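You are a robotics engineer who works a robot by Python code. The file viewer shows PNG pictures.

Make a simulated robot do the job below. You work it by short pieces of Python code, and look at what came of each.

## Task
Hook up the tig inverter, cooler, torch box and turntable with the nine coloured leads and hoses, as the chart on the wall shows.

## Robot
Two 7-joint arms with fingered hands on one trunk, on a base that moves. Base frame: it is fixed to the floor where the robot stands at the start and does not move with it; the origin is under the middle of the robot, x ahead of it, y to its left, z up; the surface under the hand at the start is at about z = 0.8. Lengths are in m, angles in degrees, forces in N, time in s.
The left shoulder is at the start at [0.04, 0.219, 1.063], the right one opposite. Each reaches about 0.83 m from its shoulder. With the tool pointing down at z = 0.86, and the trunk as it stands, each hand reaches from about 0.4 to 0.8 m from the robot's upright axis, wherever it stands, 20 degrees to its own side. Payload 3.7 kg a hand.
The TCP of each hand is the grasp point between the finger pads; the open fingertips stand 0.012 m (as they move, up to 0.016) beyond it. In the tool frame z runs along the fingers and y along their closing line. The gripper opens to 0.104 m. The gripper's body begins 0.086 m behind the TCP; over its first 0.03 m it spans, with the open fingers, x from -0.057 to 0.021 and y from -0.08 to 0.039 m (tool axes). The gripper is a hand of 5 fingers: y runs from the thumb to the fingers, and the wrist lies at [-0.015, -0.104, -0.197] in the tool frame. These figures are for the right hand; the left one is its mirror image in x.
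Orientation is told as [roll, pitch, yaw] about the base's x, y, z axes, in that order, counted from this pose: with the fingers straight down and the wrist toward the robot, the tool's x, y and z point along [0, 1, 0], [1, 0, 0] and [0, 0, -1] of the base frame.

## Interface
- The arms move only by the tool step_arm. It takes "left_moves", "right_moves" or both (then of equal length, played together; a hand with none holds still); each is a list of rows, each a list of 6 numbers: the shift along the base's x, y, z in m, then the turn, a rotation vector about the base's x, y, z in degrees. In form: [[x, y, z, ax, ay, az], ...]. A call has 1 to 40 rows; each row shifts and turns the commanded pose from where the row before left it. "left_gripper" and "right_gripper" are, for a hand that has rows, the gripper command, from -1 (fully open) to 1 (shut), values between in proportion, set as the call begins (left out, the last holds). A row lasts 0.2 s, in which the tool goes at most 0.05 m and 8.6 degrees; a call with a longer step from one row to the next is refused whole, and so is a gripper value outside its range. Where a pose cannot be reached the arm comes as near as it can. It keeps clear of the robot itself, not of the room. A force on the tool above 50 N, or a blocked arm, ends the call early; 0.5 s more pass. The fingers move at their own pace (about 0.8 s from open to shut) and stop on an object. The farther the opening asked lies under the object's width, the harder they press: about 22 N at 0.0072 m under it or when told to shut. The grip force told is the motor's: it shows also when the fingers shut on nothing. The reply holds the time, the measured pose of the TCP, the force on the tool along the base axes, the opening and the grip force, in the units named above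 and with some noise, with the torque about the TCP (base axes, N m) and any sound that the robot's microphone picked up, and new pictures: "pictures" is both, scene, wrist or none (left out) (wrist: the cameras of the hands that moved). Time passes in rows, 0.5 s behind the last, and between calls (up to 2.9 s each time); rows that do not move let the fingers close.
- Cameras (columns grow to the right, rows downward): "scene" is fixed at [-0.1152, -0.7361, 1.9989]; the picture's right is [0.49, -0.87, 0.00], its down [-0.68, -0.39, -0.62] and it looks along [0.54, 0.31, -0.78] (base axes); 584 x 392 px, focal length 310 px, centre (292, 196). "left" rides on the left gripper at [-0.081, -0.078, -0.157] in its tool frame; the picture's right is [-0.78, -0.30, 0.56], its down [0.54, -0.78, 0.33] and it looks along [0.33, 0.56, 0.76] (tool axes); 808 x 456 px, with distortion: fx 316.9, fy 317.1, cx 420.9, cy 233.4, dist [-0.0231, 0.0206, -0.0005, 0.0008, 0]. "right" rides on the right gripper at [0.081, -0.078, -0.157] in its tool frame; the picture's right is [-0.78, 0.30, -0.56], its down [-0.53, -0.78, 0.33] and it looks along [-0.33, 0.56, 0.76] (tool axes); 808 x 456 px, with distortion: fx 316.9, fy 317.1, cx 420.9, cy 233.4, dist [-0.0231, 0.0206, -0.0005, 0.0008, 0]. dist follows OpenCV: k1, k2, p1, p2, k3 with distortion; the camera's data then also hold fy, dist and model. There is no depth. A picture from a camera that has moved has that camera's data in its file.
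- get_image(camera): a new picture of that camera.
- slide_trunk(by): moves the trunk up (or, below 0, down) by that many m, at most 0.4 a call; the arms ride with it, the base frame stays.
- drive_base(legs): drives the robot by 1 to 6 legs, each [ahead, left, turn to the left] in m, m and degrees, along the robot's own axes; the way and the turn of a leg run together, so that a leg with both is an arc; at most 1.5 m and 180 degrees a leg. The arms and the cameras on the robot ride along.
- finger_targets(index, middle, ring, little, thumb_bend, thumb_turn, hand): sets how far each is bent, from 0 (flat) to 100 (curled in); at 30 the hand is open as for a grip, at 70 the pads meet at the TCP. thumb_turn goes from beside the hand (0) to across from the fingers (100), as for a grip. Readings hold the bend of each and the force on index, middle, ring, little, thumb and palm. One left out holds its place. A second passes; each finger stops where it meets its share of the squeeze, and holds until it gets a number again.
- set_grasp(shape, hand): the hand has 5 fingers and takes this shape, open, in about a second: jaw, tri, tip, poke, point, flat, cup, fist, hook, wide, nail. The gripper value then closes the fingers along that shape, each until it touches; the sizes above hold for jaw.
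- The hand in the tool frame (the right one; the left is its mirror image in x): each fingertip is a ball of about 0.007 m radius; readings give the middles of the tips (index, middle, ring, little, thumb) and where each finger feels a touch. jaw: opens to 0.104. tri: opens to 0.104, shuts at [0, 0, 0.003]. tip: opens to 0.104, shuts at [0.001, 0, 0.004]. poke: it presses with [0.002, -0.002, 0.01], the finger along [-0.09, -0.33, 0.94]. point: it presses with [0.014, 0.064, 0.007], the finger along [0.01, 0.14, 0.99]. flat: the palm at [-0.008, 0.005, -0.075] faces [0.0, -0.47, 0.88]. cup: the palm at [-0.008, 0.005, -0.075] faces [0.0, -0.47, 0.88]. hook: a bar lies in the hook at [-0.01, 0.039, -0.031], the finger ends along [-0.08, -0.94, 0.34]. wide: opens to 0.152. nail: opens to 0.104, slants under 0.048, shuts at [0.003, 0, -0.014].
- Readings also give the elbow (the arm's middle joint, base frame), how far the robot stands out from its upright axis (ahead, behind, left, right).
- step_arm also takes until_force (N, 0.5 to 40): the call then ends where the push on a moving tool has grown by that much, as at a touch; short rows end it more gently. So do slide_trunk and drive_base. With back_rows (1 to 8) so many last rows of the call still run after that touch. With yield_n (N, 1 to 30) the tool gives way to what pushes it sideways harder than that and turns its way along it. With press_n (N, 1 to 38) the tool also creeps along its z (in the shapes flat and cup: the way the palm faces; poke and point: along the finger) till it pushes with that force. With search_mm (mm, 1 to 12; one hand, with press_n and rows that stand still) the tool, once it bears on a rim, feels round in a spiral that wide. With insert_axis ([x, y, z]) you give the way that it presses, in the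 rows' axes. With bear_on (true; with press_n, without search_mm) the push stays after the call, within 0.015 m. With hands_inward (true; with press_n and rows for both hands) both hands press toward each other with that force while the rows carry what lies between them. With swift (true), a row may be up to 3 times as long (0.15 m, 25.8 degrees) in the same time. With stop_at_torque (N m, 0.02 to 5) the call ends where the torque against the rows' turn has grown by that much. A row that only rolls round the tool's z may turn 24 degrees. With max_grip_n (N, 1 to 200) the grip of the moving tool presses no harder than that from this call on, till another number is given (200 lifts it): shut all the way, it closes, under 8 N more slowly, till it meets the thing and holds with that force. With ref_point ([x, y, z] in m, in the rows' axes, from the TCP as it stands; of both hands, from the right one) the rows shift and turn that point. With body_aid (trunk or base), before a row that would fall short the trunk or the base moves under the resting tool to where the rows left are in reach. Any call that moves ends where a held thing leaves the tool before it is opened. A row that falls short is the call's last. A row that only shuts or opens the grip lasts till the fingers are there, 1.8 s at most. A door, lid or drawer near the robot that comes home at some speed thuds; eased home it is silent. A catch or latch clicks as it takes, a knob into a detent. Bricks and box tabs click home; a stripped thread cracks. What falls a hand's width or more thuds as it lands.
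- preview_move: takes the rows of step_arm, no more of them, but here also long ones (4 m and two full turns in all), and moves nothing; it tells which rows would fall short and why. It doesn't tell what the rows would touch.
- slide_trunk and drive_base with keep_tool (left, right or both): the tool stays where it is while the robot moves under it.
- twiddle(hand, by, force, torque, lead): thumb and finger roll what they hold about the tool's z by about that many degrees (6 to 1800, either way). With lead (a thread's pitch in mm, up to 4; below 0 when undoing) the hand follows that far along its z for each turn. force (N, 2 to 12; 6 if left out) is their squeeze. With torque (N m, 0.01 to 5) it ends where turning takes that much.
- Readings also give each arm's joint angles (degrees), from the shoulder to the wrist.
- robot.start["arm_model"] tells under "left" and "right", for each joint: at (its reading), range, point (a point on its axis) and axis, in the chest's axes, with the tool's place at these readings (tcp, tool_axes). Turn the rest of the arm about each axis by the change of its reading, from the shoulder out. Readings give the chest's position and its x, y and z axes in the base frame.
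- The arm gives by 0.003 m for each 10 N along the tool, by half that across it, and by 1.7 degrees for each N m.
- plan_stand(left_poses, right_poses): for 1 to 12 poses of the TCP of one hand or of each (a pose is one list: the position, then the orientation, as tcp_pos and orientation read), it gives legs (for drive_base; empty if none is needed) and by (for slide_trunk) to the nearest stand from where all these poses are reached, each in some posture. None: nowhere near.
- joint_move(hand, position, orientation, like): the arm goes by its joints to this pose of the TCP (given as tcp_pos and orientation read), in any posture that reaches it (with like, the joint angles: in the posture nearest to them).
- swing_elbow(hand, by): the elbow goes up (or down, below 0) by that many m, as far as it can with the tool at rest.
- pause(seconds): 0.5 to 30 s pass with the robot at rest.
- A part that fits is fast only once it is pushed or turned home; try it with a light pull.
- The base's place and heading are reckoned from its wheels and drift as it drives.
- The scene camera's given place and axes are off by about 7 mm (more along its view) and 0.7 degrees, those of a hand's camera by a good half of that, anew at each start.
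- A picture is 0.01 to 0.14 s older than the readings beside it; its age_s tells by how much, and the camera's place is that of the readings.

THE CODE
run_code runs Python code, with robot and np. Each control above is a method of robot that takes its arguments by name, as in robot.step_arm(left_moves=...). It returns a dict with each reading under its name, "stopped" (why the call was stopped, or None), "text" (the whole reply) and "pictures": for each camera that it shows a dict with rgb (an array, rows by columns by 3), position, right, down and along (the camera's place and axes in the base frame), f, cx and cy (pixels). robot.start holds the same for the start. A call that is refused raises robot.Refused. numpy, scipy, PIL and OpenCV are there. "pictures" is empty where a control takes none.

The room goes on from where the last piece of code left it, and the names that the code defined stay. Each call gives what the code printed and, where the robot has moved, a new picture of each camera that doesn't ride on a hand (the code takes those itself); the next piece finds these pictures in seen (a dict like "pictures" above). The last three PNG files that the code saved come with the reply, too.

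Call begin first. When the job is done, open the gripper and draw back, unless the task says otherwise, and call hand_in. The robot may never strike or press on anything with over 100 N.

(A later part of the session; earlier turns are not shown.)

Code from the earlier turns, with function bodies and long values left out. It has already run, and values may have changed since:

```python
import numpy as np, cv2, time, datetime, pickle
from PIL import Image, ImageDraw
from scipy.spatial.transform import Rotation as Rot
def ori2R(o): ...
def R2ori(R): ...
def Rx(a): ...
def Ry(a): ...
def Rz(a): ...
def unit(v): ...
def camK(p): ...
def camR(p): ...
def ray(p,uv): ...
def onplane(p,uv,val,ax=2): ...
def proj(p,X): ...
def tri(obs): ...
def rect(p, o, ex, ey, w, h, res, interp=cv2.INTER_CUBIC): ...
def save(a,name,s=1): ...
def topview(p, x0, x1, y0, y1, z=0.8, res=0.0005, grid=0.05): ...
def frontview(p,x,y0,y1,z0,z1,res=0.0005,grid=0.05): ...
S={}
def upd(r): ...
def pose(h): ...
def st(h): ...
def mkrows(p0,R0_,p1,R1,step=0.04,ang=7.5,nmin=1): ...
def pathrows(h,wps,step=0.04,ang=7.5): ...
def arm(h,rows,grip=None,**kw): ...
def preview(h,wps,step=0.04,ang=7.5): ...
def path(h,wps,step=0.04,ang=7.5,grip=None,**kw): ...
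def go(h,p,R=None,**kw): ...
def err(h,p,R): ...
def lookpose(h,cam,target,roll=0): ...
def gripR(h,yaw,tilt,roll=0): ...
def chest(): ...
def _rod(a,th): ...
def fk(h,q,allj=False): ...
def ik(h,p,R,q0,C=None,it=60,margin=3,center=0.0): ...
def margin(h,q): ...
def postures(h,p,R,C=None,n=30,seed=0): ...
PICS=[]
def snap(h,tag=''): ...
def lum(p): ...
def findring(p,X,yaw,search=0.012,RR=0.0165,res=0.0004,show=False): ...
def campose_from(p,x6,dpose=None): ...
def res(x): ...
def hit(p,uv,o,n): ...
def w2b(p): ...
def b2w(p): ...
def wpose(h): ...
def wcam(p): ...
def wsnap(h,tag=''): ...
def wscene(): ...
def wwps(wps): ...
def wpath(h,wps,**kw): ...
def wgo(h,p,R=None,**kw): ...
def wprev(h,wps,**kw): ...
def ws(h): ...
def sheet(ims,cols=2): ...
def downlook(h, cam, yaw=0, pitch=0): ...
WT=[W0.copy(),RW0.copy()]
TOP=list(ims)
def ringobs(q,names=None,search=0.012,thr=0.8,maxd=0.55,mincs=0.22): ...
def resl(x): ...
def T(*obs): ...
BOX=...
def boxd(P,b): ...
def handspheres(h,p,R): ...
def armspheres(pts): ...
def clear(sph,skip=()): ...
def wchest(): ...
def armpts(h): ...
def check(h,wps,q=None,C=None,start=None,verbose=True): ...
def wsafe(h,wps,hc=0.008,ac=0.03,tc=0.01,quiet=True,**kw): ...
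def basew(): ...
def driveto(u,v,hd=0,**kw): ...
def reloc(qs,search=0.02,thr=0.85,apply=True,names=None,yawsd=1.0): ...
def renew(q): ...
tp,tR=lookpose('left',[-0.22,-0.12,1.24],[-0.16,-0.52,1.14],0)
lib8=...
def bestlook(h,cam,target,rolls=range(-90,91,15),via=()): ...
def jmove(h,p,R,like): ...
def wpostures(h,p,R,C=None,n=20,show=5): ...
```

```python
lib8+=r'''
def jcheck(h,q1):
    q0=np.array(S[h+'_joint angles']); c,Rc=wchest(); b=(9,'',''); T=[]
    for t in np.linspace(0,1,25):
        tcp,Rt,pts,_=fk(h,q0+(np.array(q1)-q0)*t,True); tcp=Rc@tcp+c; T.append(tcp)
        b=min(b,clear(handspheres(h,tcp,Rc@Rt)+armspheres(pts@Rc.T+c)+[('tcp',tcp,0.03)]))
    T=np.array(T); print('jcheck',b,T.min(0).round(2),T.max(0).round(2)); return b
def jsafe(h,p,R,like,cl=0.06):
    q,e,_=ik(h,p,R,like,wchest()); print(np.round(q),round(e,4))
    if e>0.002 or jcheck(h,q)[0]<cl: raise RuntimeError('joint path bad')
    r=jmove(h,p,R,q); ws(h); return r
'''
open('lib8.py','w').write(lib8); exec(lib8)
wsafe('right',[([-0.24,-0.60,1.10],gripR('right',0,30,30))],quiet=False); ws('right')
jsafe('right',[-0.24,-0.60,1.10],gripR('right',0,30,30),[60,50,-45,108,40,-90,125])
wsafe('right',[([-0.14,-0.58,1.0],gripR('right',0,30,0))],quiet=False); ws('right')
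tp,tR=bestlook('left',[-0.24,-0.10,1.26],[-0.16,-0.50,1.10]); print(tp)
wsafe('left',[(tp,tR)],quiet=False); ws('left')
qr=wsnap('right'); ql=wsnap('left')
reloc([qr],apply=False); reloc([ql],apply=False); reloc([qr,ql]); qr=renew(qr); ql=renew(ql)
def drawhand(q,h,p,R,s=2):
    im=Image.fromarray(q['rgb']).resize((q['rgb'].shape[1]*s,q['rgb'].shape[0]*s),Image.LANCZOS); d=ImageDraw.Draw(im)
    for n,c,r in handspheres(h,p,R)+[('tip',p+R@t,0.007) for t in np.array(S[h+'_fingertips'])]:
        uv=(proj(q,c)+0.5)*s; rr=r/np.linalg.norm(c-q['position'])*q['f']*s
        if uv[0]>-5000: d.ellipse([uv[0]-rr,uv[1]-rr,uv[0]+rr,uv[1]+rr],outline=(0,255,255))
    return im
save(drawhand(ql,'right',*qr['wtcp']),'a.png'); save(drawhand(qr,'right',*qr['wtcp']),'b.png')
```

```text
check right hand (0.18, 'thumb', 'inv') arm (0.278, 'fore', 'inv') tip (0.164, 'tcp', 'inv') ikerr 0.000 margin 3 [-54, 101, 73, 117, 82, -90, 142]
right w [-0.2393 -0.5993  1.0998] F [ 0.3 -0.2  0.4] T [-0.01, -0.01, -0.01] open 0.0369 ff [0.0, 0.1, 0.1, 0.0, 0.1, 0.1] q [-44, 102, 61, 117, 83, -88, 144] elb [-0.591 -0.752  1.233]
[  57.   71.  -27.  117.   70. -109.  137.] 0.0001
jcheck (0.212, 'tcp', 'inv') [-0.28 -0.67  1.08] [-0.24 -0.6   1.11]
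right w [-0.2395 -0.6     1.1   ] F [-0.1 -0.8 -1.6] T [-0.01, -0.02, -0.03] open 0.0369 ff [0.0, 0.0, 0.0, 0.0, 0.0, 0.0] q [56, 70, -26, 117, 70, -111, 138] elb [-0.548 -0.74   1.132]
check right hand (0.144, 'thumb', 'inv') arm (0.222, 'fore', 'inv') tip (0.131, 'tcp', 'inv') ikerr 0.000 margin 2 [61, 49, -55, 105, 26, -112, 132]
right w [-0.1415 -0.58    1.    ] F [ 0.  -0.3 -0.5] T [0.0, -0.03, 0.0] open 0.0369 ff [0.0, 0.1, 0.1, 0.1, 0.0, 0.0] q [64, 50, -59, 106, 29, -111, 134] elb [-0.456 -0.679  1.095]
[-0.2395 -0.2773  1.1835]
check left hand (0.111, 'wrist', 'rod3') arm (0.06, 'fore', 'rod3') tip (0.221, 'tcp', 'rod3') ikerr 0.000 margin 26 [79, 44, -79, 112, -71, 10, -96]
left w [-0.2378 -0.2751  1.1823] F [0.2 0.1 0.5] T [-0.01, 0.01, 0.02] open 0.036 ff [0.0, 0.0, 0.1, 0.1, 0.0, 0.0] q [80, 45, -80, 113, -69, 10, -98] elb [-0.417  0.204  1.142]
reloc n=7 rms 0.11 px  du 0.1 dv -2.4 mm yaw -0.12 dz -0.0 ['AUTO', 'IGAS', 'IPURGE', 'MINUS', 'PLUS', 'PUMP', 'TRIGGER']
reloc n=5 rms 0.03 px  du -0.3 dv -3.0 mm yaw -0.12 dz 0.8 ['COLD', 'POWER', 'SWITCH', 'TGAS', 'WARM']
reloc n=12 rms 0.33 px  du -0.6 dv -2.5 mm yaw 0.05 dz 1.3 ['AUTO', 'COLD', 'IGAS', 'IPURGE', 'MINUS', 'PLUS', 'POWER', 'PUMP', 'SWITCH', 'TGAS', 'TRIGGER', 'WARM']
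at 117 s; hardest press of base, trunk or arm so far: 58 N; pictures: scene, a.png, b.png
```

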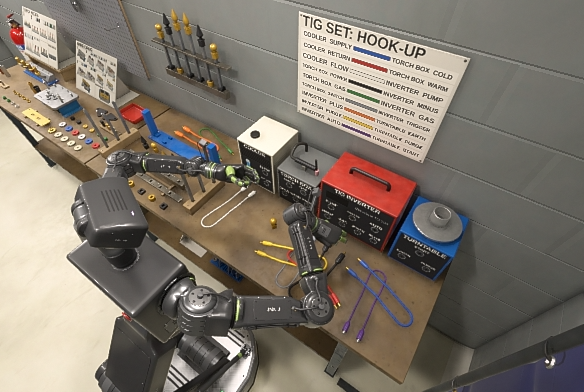

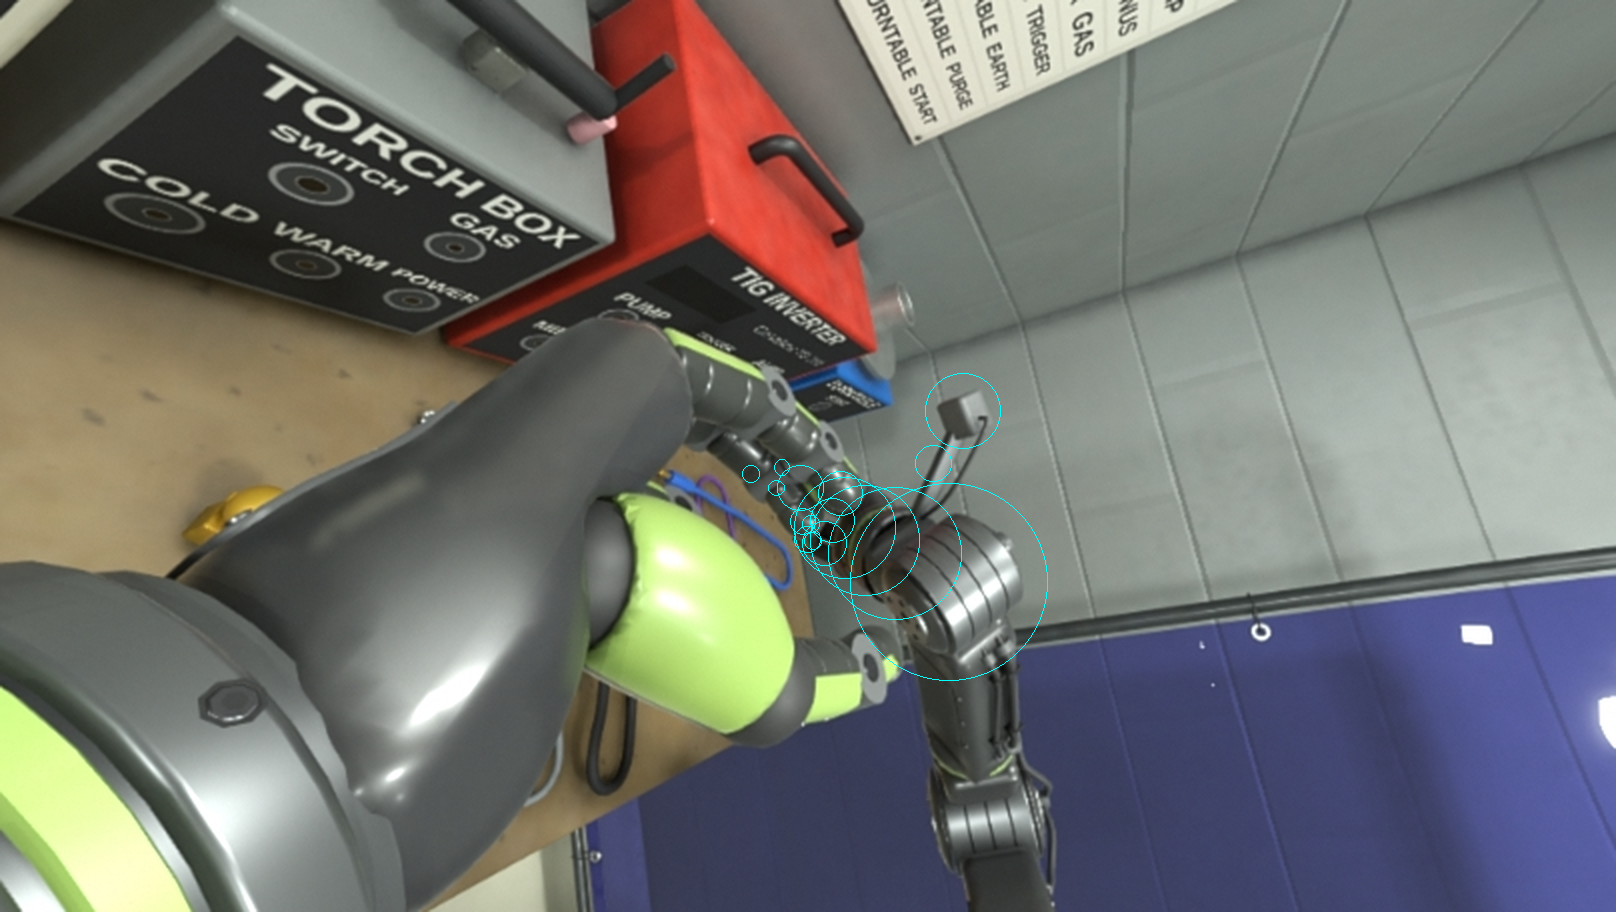

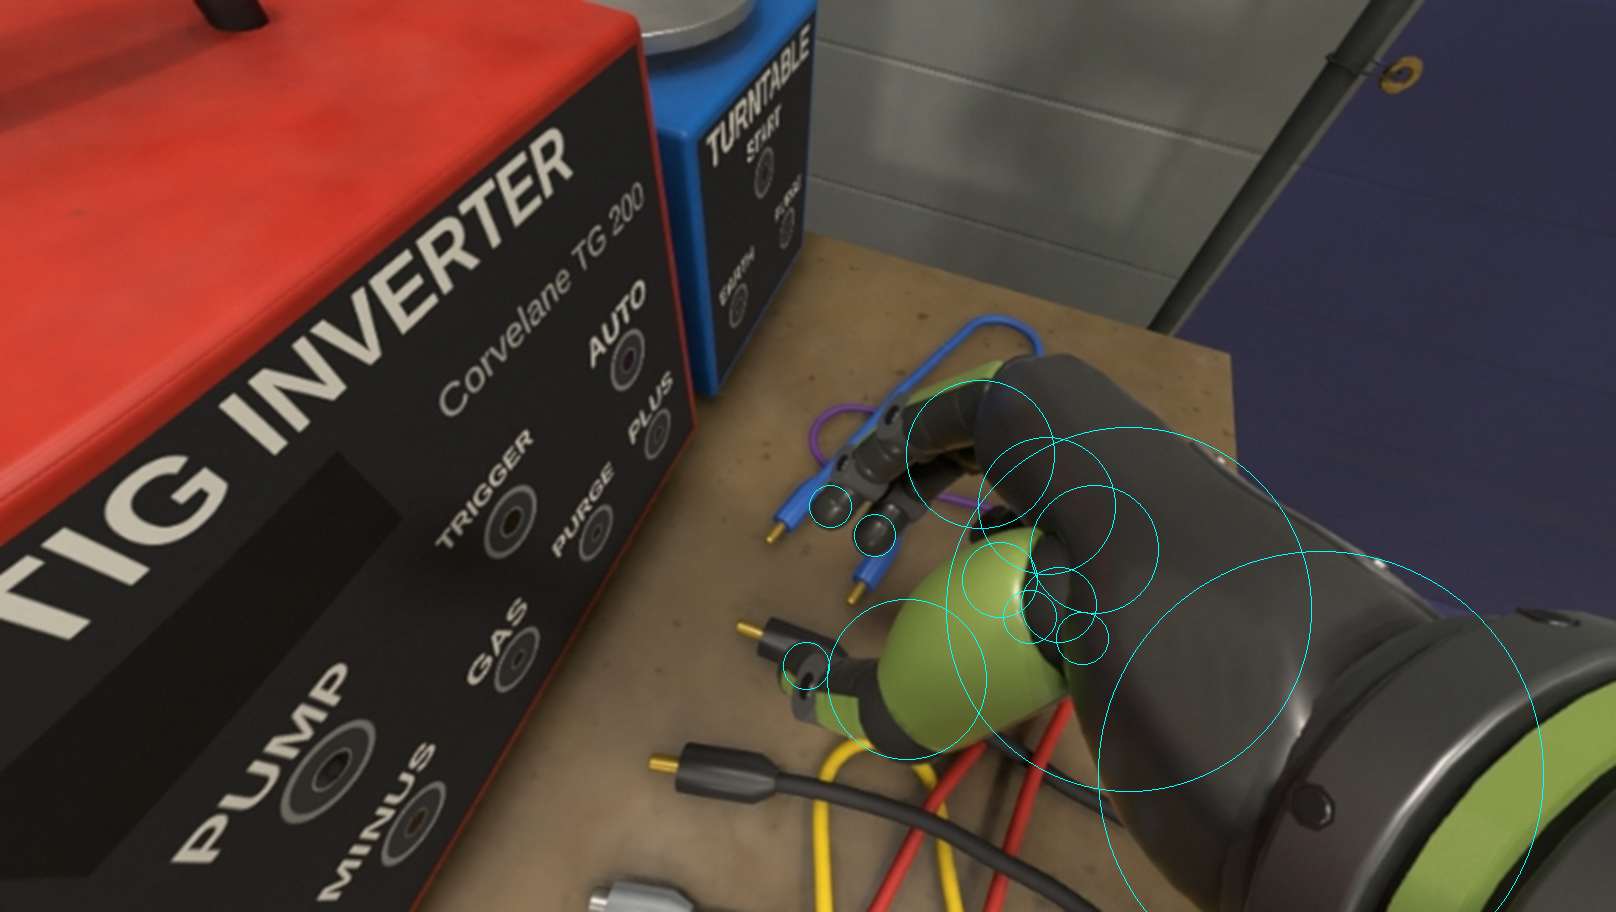

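```python
LPARK=(np.array([-0.36,0.12,1.27]),gripR('left',-90,0)@Rot.from_rotvec([0,0,0]).as_matrix())
tp,tR=downlook('left',[-0.33,0.12,1.45],0,25); LPARK=(tp,tR)
wsafe('left',[([-0.28,-0.15,1.26],None),LPARK],quiet=False); ws('left')
wsafe('right',[([-0.17,-0.45,1.0],gripR('right',45,15)),([-0.149,-0.29,0.95],gripR('right',90,0))],quiet=False); ws('right')
q1=wsnap('right')
wsafe('right',[([-0.19,-0.33,0.91],gripR('right',70,10))],quiet=False); ws('right')
q2=wsnap('right'); reloc([q1,q2],apply=False)
save(sheet([q1['rgb'],q2['rgb']],1),'a.png',2)
```

```text
check left hand (0.099, 'wrist', 'rod3') arm (0.063, 'fore', 'rod3') tip (0.19, 'tcp', 'rod3') ikerr 0.000 margin 16 [106, 75, -55, 100, -79, 99, -118]
left w [-0.2824  0.1165  1.2669] F [-0.5 -0.3  0.5] T [-0.02, -0.02, 0.0] open 0.036 ff [0.0, 0.0, 0.0, 0.0, 0.1, 0.1] q [103, 74, -51, 100, -79, 100, -118] elb [-0.555  0.295  1.217]
check right hand (0.108, 'knuck', 'torch') arm (0.23, 'fore', 'inv') tip (0.074, 'tcp', 'finial') ikerr 0.000 margin 6 [74, 28, -76, 100, 43, -85, 68]
right w [-0.1479 -0.2912  0.9497] F [-0.2  0.4 -0.1] T [0.02, 0.03, -0.01] open 0.0369 ff [0.0, 0.1, 0.0, 0.0, 0.1, 0.2] q [74, 28, -75, 101, 43, -86, 69] elb [-0.374 -0.571  1.103]
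check right hand (0.092, 'curl', 'finial') arm (0.204, 'upper', 'table') tip (0.046, 'tcp', 'finial') ikerr 0.000 margin 25 [64, 36, -74, 114, 33, -90, 94]
right w [-0.1908 -0.3298  0.9118] F [ 0.1  0.4 -0.3] T [0.0, 0.0, 0.01] open 0.0369 ff [0.1, 0.1, 0.1, 0.0, 0.1, 0.1] q [64, 36, -73, 114, 33, -91, 93] elb [-0.41  -0.613  1.067]
reloc n=17 rms 0.11 px  du 0.3 dv -0.1 mm yaw -0.10 dz -1.6 ['AUTO', 'COLD', 'FLOW', 'IGAS', 'IPURGE', 'MINUS', 'POWER', 'PUMP', 'RETURN', 'SWITCH', 'TGAS', 'TRIGGER', 'WARM']
at 127 s; hardest press of base, trunk or arm so far: 58 N; pictures: scene, a.png
```

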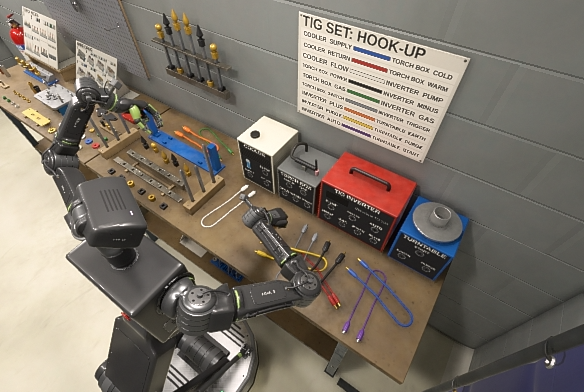

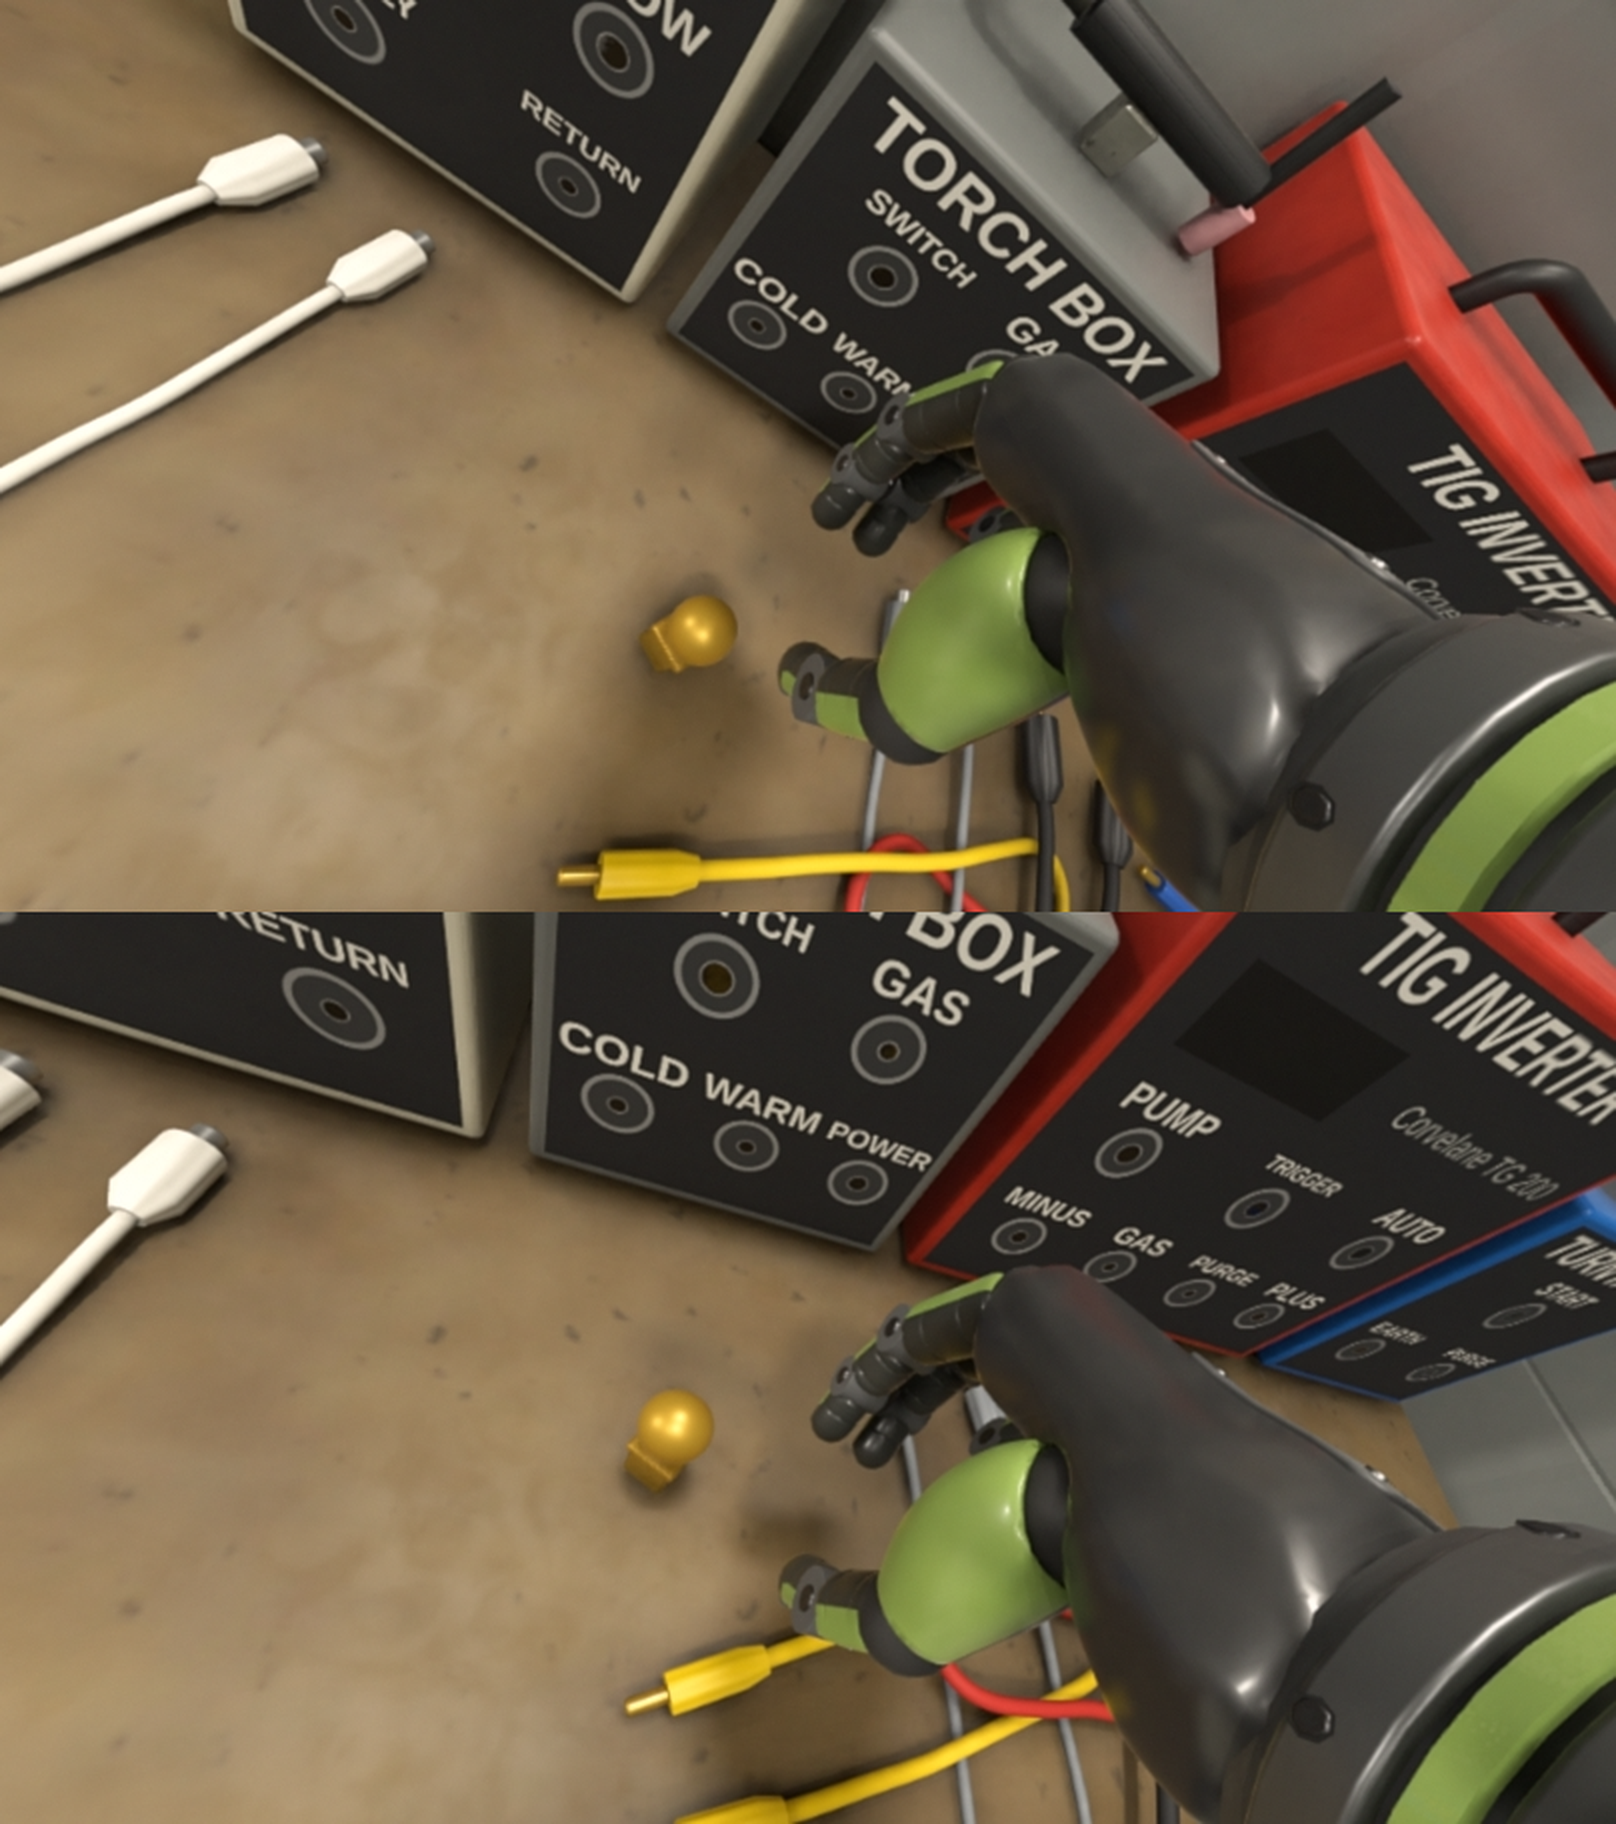

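```python
reloc([q1,q2]); q1=renew(q1); q2=renew(q2)
def px(u,v,s=2): return (np.array([u,v])+0.5)/s-0.5
TOP=[wcam(PICS[q['id']]) for q in TOP]
FB,e=tri([(q1,px(702,631)),(q2,px(676,515)),(TOP[1],px(452,320))]); print(FB,e, 18*np.linalg.norm(FB-q1['position'])/317)
save(sheet([topview(q,-0.20,-0.10,-0.34,-0.24,z=0.8,res=0.0002,grid=0.02) for q in [q1,q2,TOP[0],TOP[1],TOP[2]]],3),'b.png')
wsafe('right',[([FB[0],FB[1],0.90],gripR('right',90,0))],grip=0.0,quiet=False); ws('right')
q=wsnap('right'); save(q['rgb'],'a.png',1.5)
```

```text
reloc n=17 rms 0.11 px  du 0.3 dv -0.1 mm yaw -0.10 dz -1.6 ['AUTO', 'COLD', 'FLOW', 'IGAS', 'IPURGE', 'MINUS', 'POWER', 'PUMP', 'RETURN', 'SWITCH', 'TGAS', 'TRIGGER', 'WARM']
[-0.1502 -0.2899  0.849 ] [array([ 0.4, -0.6]), array([-0.1,  0.2]), array([0.1, 0.5])] 0.01626754620051311
check right hand (0.065, 'curl', 'finial') arm (0.196, 'fore', 'finial') tip (0.024, 'tcp', 'finial') ikerr 0.000 margin 26 [69, 28, -78, 99, 38, -81, 70]
right w [-0.1505 -0.2888  0.8988] F [-1.1  0.1  0.4] T [-0.02, -0.01, -0.01] open 0.0505 ff [0.0, 0.0, 0.0, 0.0, 0.0, 0.1] q [70, 27, -79, 99, 38, -81, 70] elb [-0.381 -0.569  1.083]
at 129 s; hardest press of base, trunk or arm so far: 58 N; pictures: scene, b.png, a.png
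```

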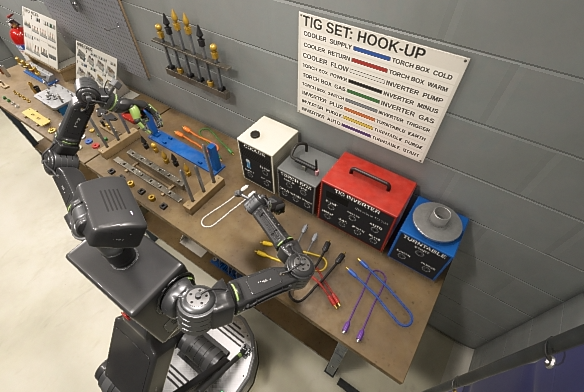

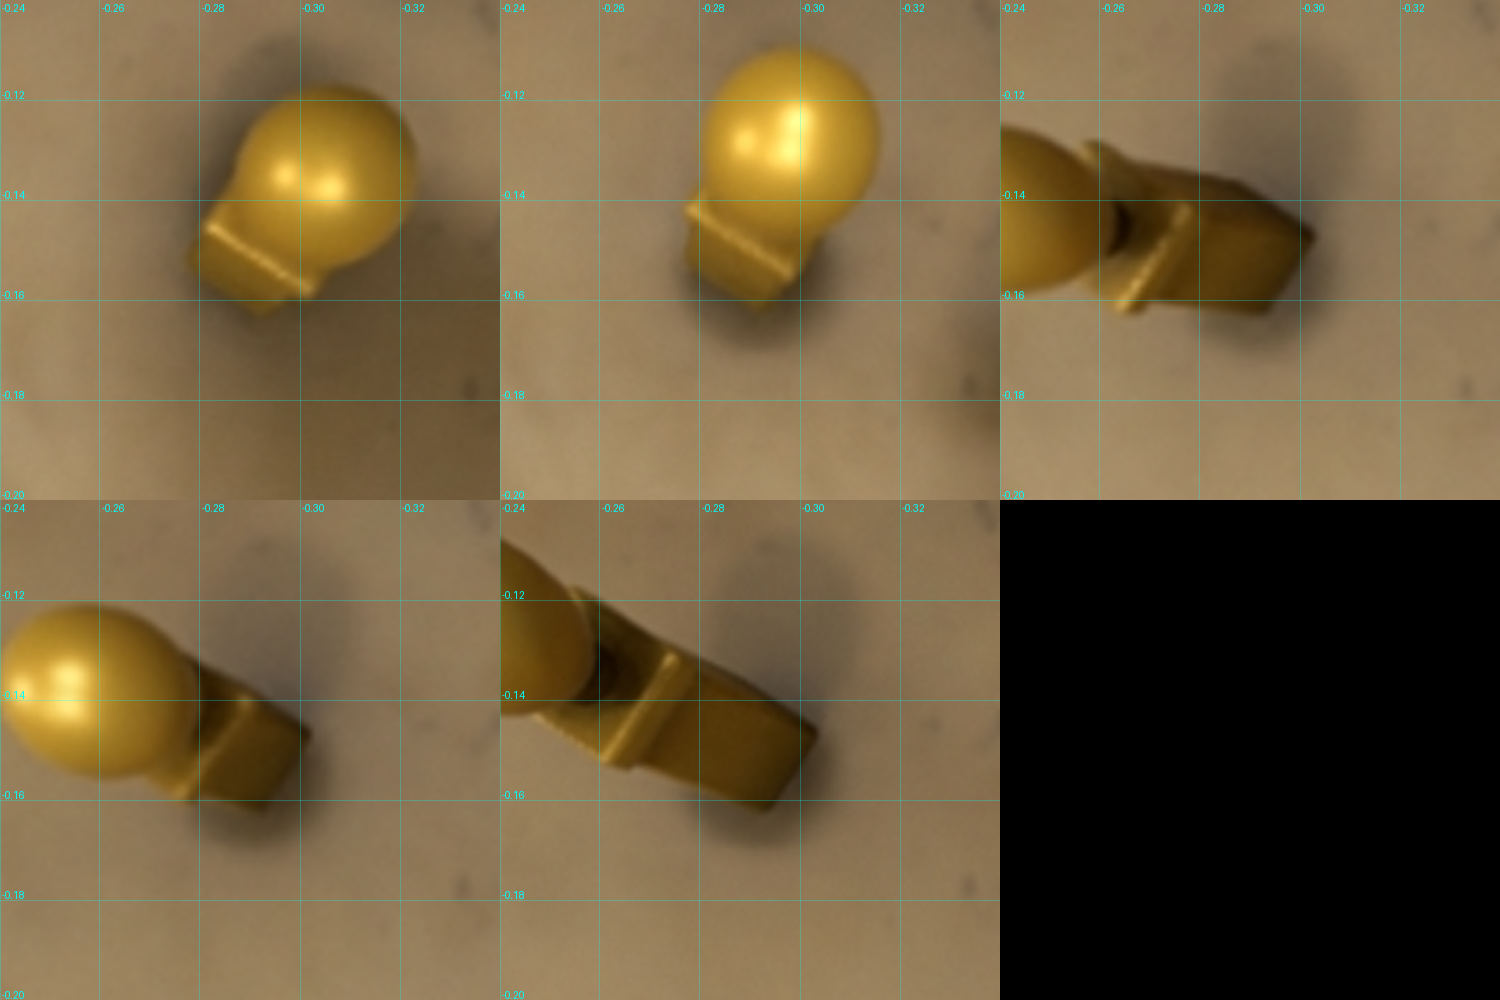

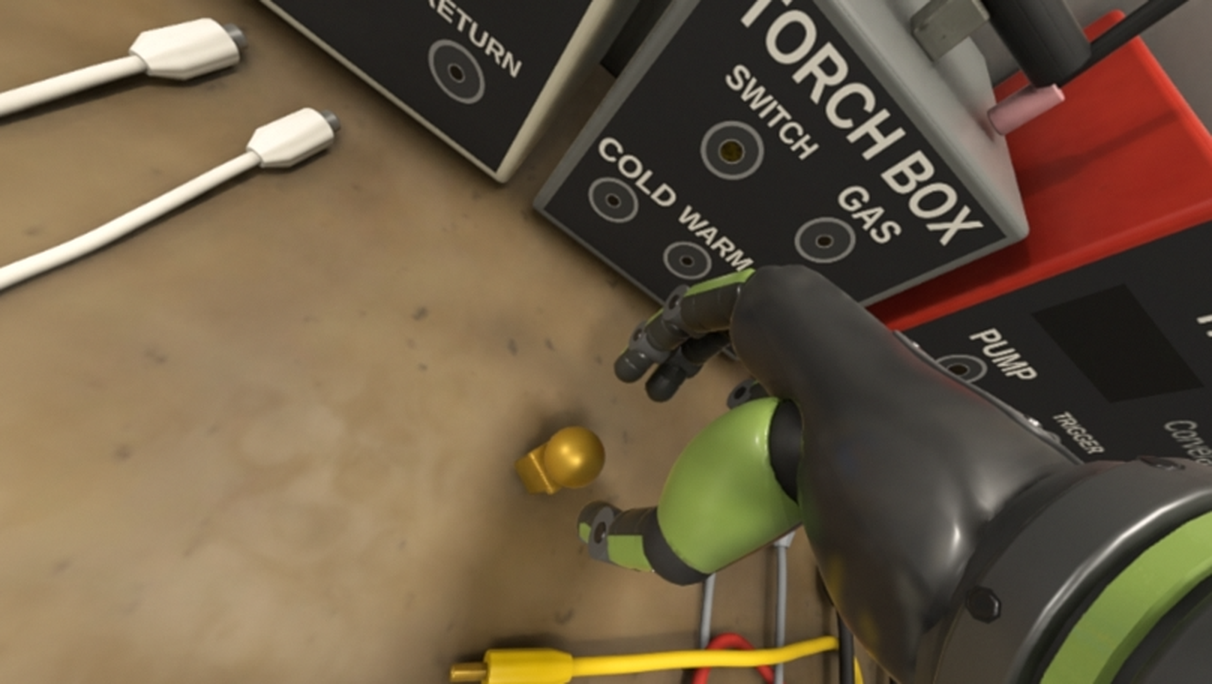

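```python
FIN0=FB.copy(); BOX.pop('finial')
RF=gripR('right',90,0)
wsafe('right',[([FB[0]-0.001,FB[1],0.851],RF)],step=0.01); ws('right')
qa=wsnap('right')
arm('right',[[0]*6]*2,grip=0.25); 
r=arm('right',[[0]*6]*6,grip=1,max_grip_n=7); ws('right'); print(S['right_finger_force'],S['right_fingertips'])
qb=wsnap('right')
wgo('right',[FB[0]-0.001,FB[1],0.875],RF,step=0.006); upd(robot.pause(seconds=1)); ws('right'); print(S['right_mean force'])
qc=wsnap('right')
def crop(q,c=(410,290),w=110,h=90,s=4):
    a=q['rgb'][max(0,int(c[1]-h)):int(c[1]+h),max(0,int(c[0]-w)):int(c[0]+w)]
    return np.array(Image.fromarray(a).resize((a.shape[1]*s,a.shape[0]*s),Image.LANCZOS))
save(sheet([crop(q,w=70,h=80) for q in (qa,qb,qc)],3),'a.png')
```

```text
right w [-0.1521 -0.2902  0.8493] F [0.2 0.3 0.4] T [-0.02, 0.03, -0.01] open 0.0505 ff [0.0, 0.1, 0.0, 0.1, 0.0, 0.0] q [65, 27, -82, 96, 33, -76, 72] elb [-0.388 -0.569  1.063]
right w [-0.1523 -0.2903  0.8495] F [ 0.4 -0.7 -0.4] T [-0.03, 0.02, 0.01] open 0.0226 ff [3.5, 2.2, 0.0, 0.0, 5.6, 0.1] q [65, 27, -82, 96, 33, -76, 72] elb [-0.387 -0.571  1.063]
6.1 [[0.0092, 0.0173, 0.0049], [-0.0088, 0.0169, 0.0041], [-0.0247, -0.0056, -0.0638], [-0.037, -0.0059, -0.0691], [0.0002, -0.0211, 0.0027]]
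right w [-0.1502 -0.2899  0.8754] F [ 0.8 -0.3 -0.7] T [-0.02, -0.01, 0.02] open 0.022 ff [4.4, 2.1, 0.1, 0.0, 6.4, 0.0] q [67, 28, -80, 98, 35, -78, 71] elb [-0.386 -0.57   1.072]
[0.08, -0.23, -0.88]
at 137 s; hardest press of base, trunk or arm so far: 58 N; pictures: scene, a.png
```

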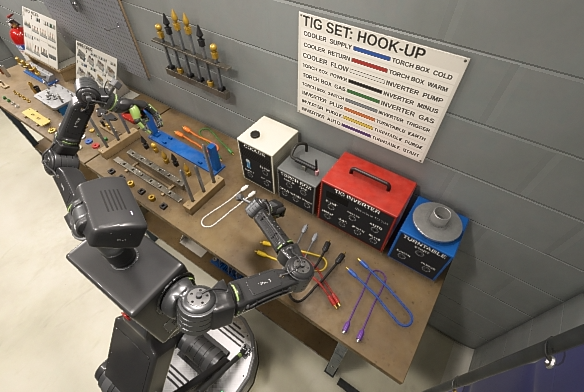

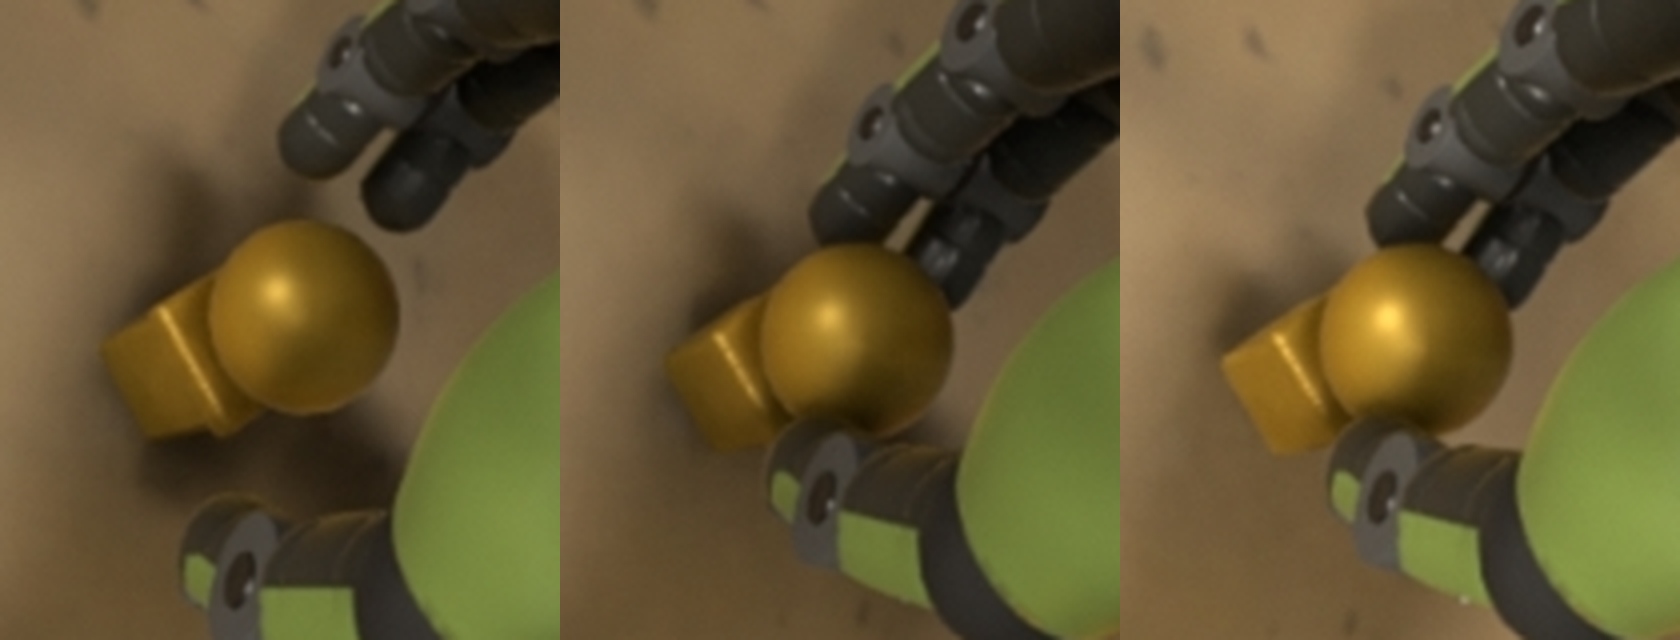

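```python
wsafe('right',[([-0.15,-0.29,0.98],RF),([-0.15,-0.45,1.16],RF)],step=0.025,quiet=False); ws('right')
U=[]
for cam,t in [([-0.52,0.25,1.12],[-0.42,0.0,0.3]),([-0.50,0.42,1.05],[-0.40,0.1,0.3])]:
    try:
        tp,tR=bestlook('left',cam,t,rolls=range(-180,180,20)); print(tp)
        wsafe('left',[(tp,tR)],quiet=False); ws('left'); U.append(wsnap('left'))
    except RuntimeError as e: print(e)
if U: save(sheet([q['rgb'] for q in U],1),'a.png',2)
```

```text
check right hand (0.109, 'knuck', 'torch') arm (0.215, 'upper', 'table') tip (0.082, 'tcp', 'table') ikerr 0.000 margin 18 [93, 46, -60, 97, 68, -96, 44]
right w [-0.15   -0.4504  1.1621] F [ 0.7 -0.1 -0.7] T [0.01, 0.02, -0.04] open 0.0218 ff [4.8, 1.9, 0.0, 0.0, 6.5, 0.0] q [94, 45, -60, 97, 68, -96, 44] elb [-0.42  -0.655  1.205]
[-0.532   0.1862  0.9381]
check left hand (0.118, 'knuck', 'parts') arm (0.252, 'fore', 'parts') tip (0.126, 'tcp', 'rod3') ikerr 0.000 margin 10 [94, 136, -107, 120, -63, 69, -158]
left w [-0.5347  0.1886  0.9386] F [-0.8  0.2 -0.7] T [-0.02, -0.02, -0.01] open 0.036 ff [0.0, 0.0, 0.0, 0.0, 0.0, 0.0] q [92, 136, -106, 119, -61, 69, -159] elb [-0.868  0.228  1.163]
[-0.4424  0.3523  0.8785]
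check left hand (0.051, 'curl', 'parts') arm (0.164, 'fore', 'parts') tip (0.053, 'tcp', 'parts') ikerr 0.000 margin 9 [53, 105, -77, 100, -76, 74, 32]
left w [-0.4393  0.35    0.8782] F [ 0.5 -0.3 -0.6] T [0.02, 0.03, -0.01] open 0.036 ff [0.1, 0.1, 0.0, 0.1, 0.0, 0.0] q [56, 104, -80, 100, -77, 74, 33] elb [-0.699  0.309  1.216]
at 150 s; hardest press of base, trunk or arm so far: 58 N; pictures: scene, a.png
```

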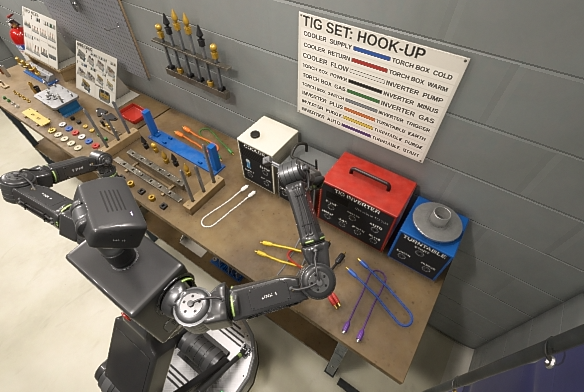

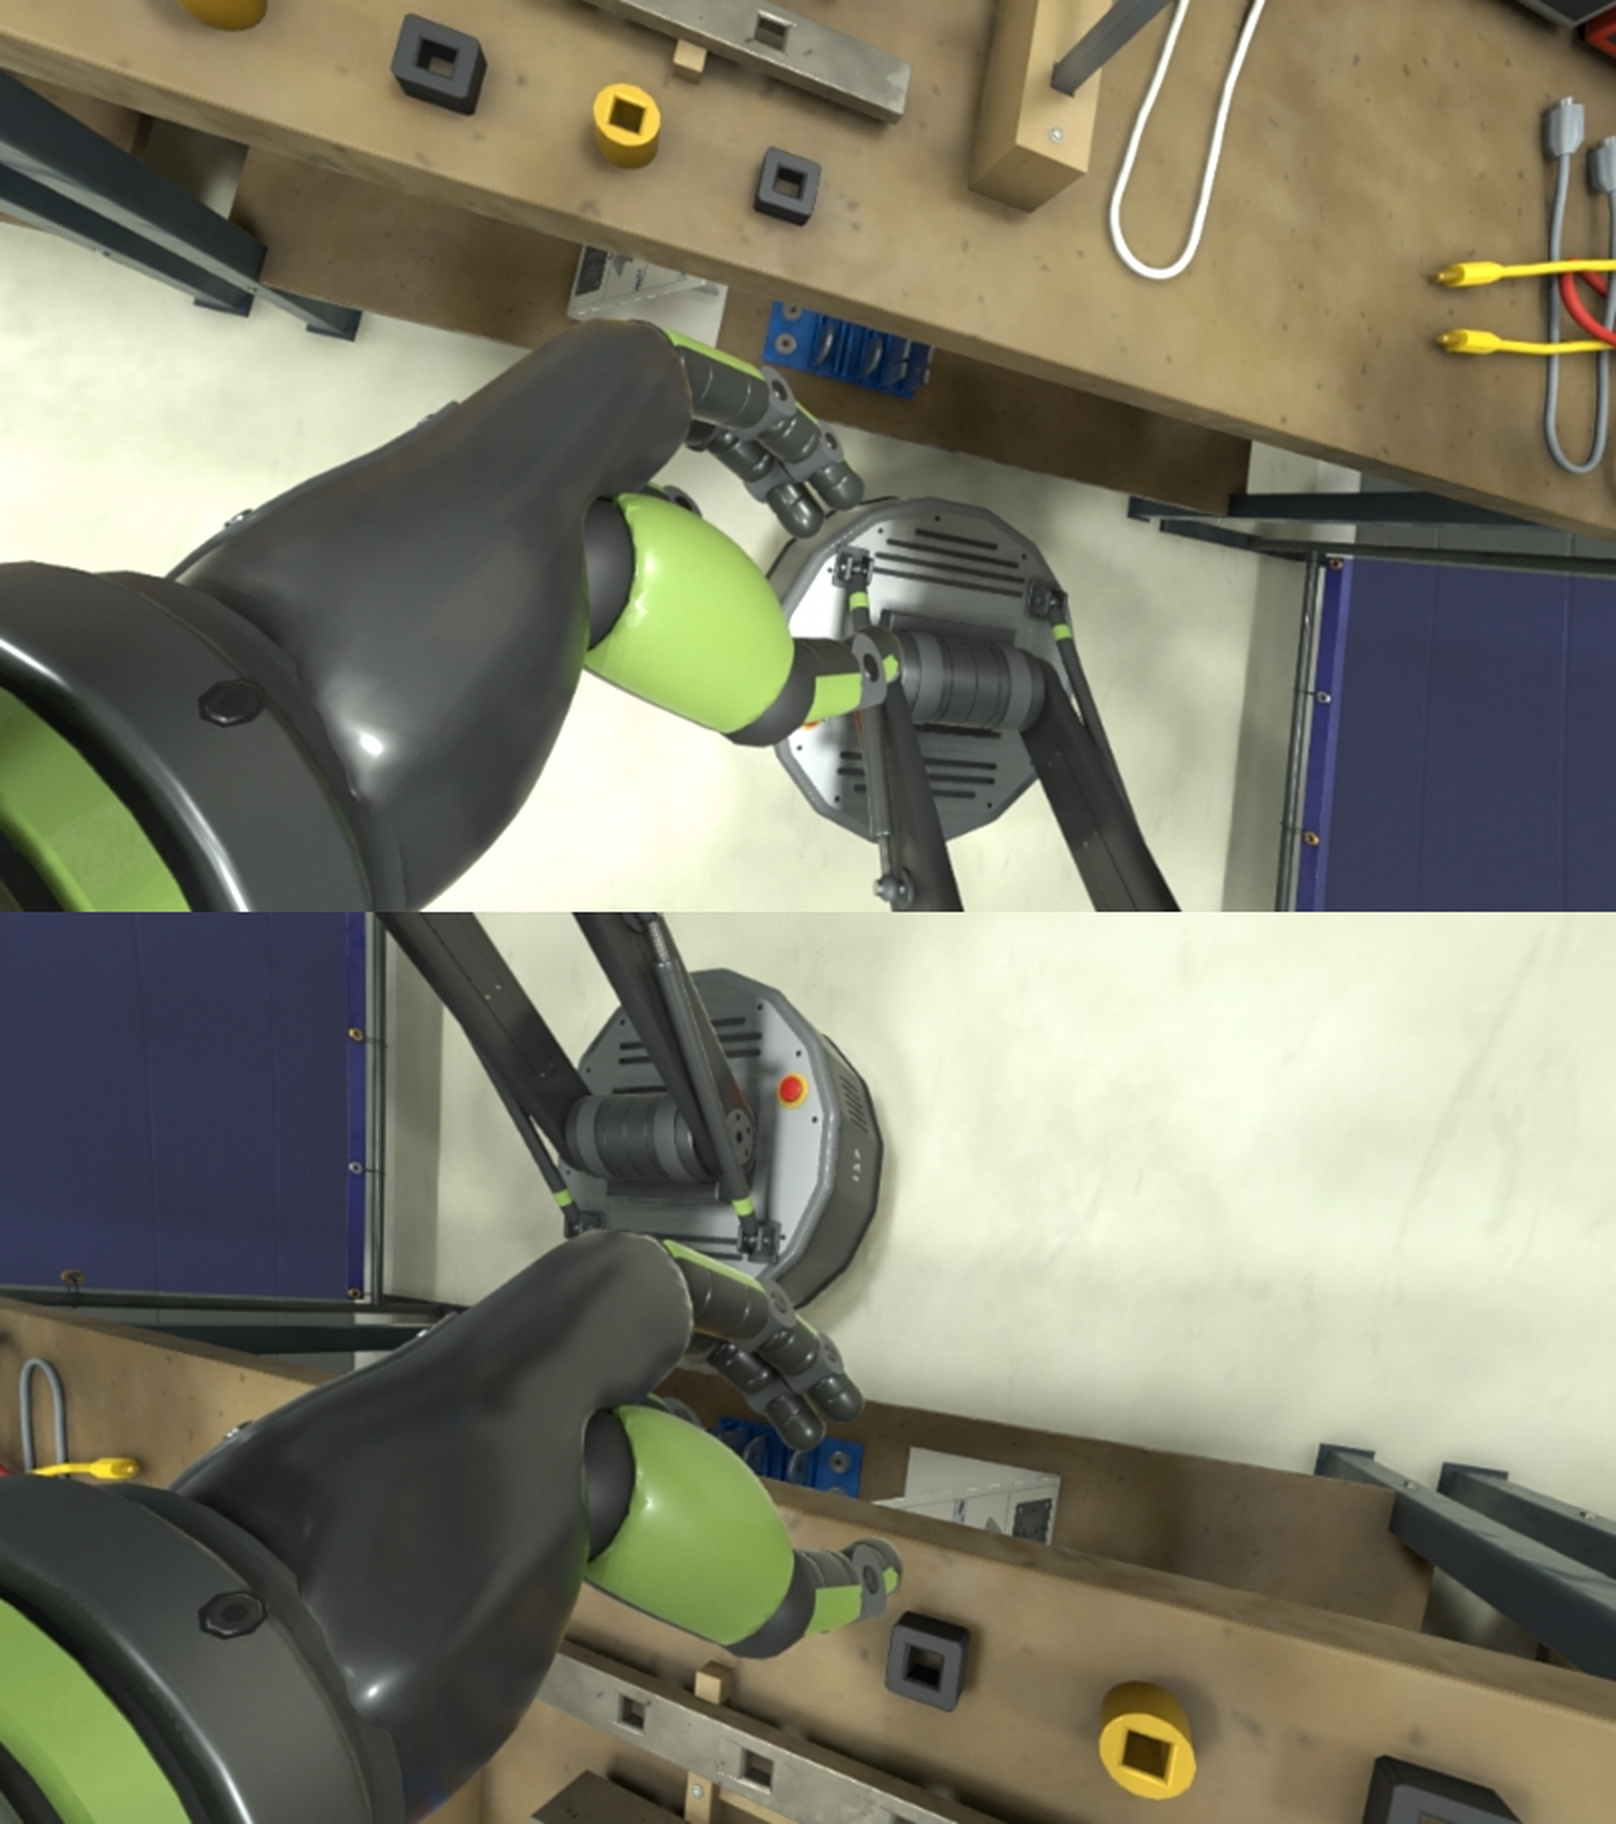

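```python
a,b=U
X,e=tri([(a,px(262,283)),(b,px(1393,580))]); print('shelf corner',X,e)
print('shelf edge',onplane(a,px(1000,465),X[2]),onplane(a,px(1228,515),X[2]),onplane(b,px(1000,508),X[2]))
print('feet',onplane(a,px(352,340),0),onplane(a,px(306,332),0),onplane(a,px(1128,516),0),onplane(a,px(1133,497),0))
print('base front',onplane(a,px(935,497),0.2),onplane(a,px(935,497),0.25),onplane(a,px(935,497),0.15))
print('screen',onplane(a,px(1312,553),0.0),onplane(a,px(1312,553),0.1),onplane(a,px(1282,910),0.1),tri([(a,px(1324,696)),(b,px(355,255))]), tri([(a,px(1337,565)),(b,px(354,381))]))
print(basew(),S['stands out'])
wsafe('left',[([-0.50,0.30,1.15],None)],quiet=False); ws('left')
o=wpostures('left',*LPARK)
```

```text
shelf corner [-0.3562  0.7031  0.2287] [array([ 0.1, -0.3]), array([ 0.1, -0.4])]
shelf edge [-0.3635 -0.2898  0.2287] [-0.3554 -0.7794  0.2287] [-0.3613  0.2979  0.2287]
feet [-0.3653  0.6973  0.    ] [-0.369   0.7546  0.    ] [-0.3652 -0.7605  0.    ] [-0.3217 -0.7673  0.    ]
base front [-0.4332 -0.1992  0.2   ] [-0.4384 -0.1749  0.25  ] [-0.4281 -0.2235  0.15  ]
screen [-0.354  -1.3228  0.    ] [-0.3696 -1.1824  0.1   ] [-1.1199 -1.1887  0.1   ] (array([-0.6571, -1.0715,  0.2267]), [array([-0. ,  0.1]), array([-0. ,  0.1])]) (array([-0.3972, -1.1011,  0.2098]), [array([ 0.2, -0.4]), array([ 0.1, -0.4])])
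(np.float64(-0.696142040895918), np.float64(-0.22041817769222263), np.float64(0.02543530165361929)) [0.598, 0.332, 0.621, 0.508]
check left hand (0.06, 'curl', 'parts') arm (0.18, 'fore', 'parts') tip (0.054, 'tcp', 'parts') ikerr 0.000 margin 1 [56, 121, -35, 108, -56, 114, 43]
left w [-0.502   0.3     1.1508] F [0.7 0.5 0.1] T [-0.01, 0.0, 0.01] open 0.036 ff [0.0, 0.0, 0.0, 0.0, 0.1, 0.0] q [47, 129, -36, 108, -52, 106, 36] elb [-0.779  0.249  1.323]
    [0, 110, 33, 100, 120, -76, 54] 37 elb [-0.63  0.29  1.3 ] (0.33, 'upper', 'rod3')
    [3, 112, 29, 100, -58, 75, -127] 35 elb [-0.64  0.29  1.31] (0.33, 'upper', 'rod3')
    [126, 77, -80, 100, 105, -93, 61] 22 elb [-0.58  0.3   1.24] (0.306, 'upper', 'rod3')
    [107, 75, -57, 100, -79, 98, -118] 17 elb [-0.56  0.3   1.22] (0.293, 'upper', 'rod3')
    [101, 74, -49, 100, 100, -100, 63] 15 elb [-0.55  0.3   1.21] (0.287, 'upper', 'rod3')
at 152 s; hardest press of base, trunk or arm so far: 58 N; pictures: scene
```

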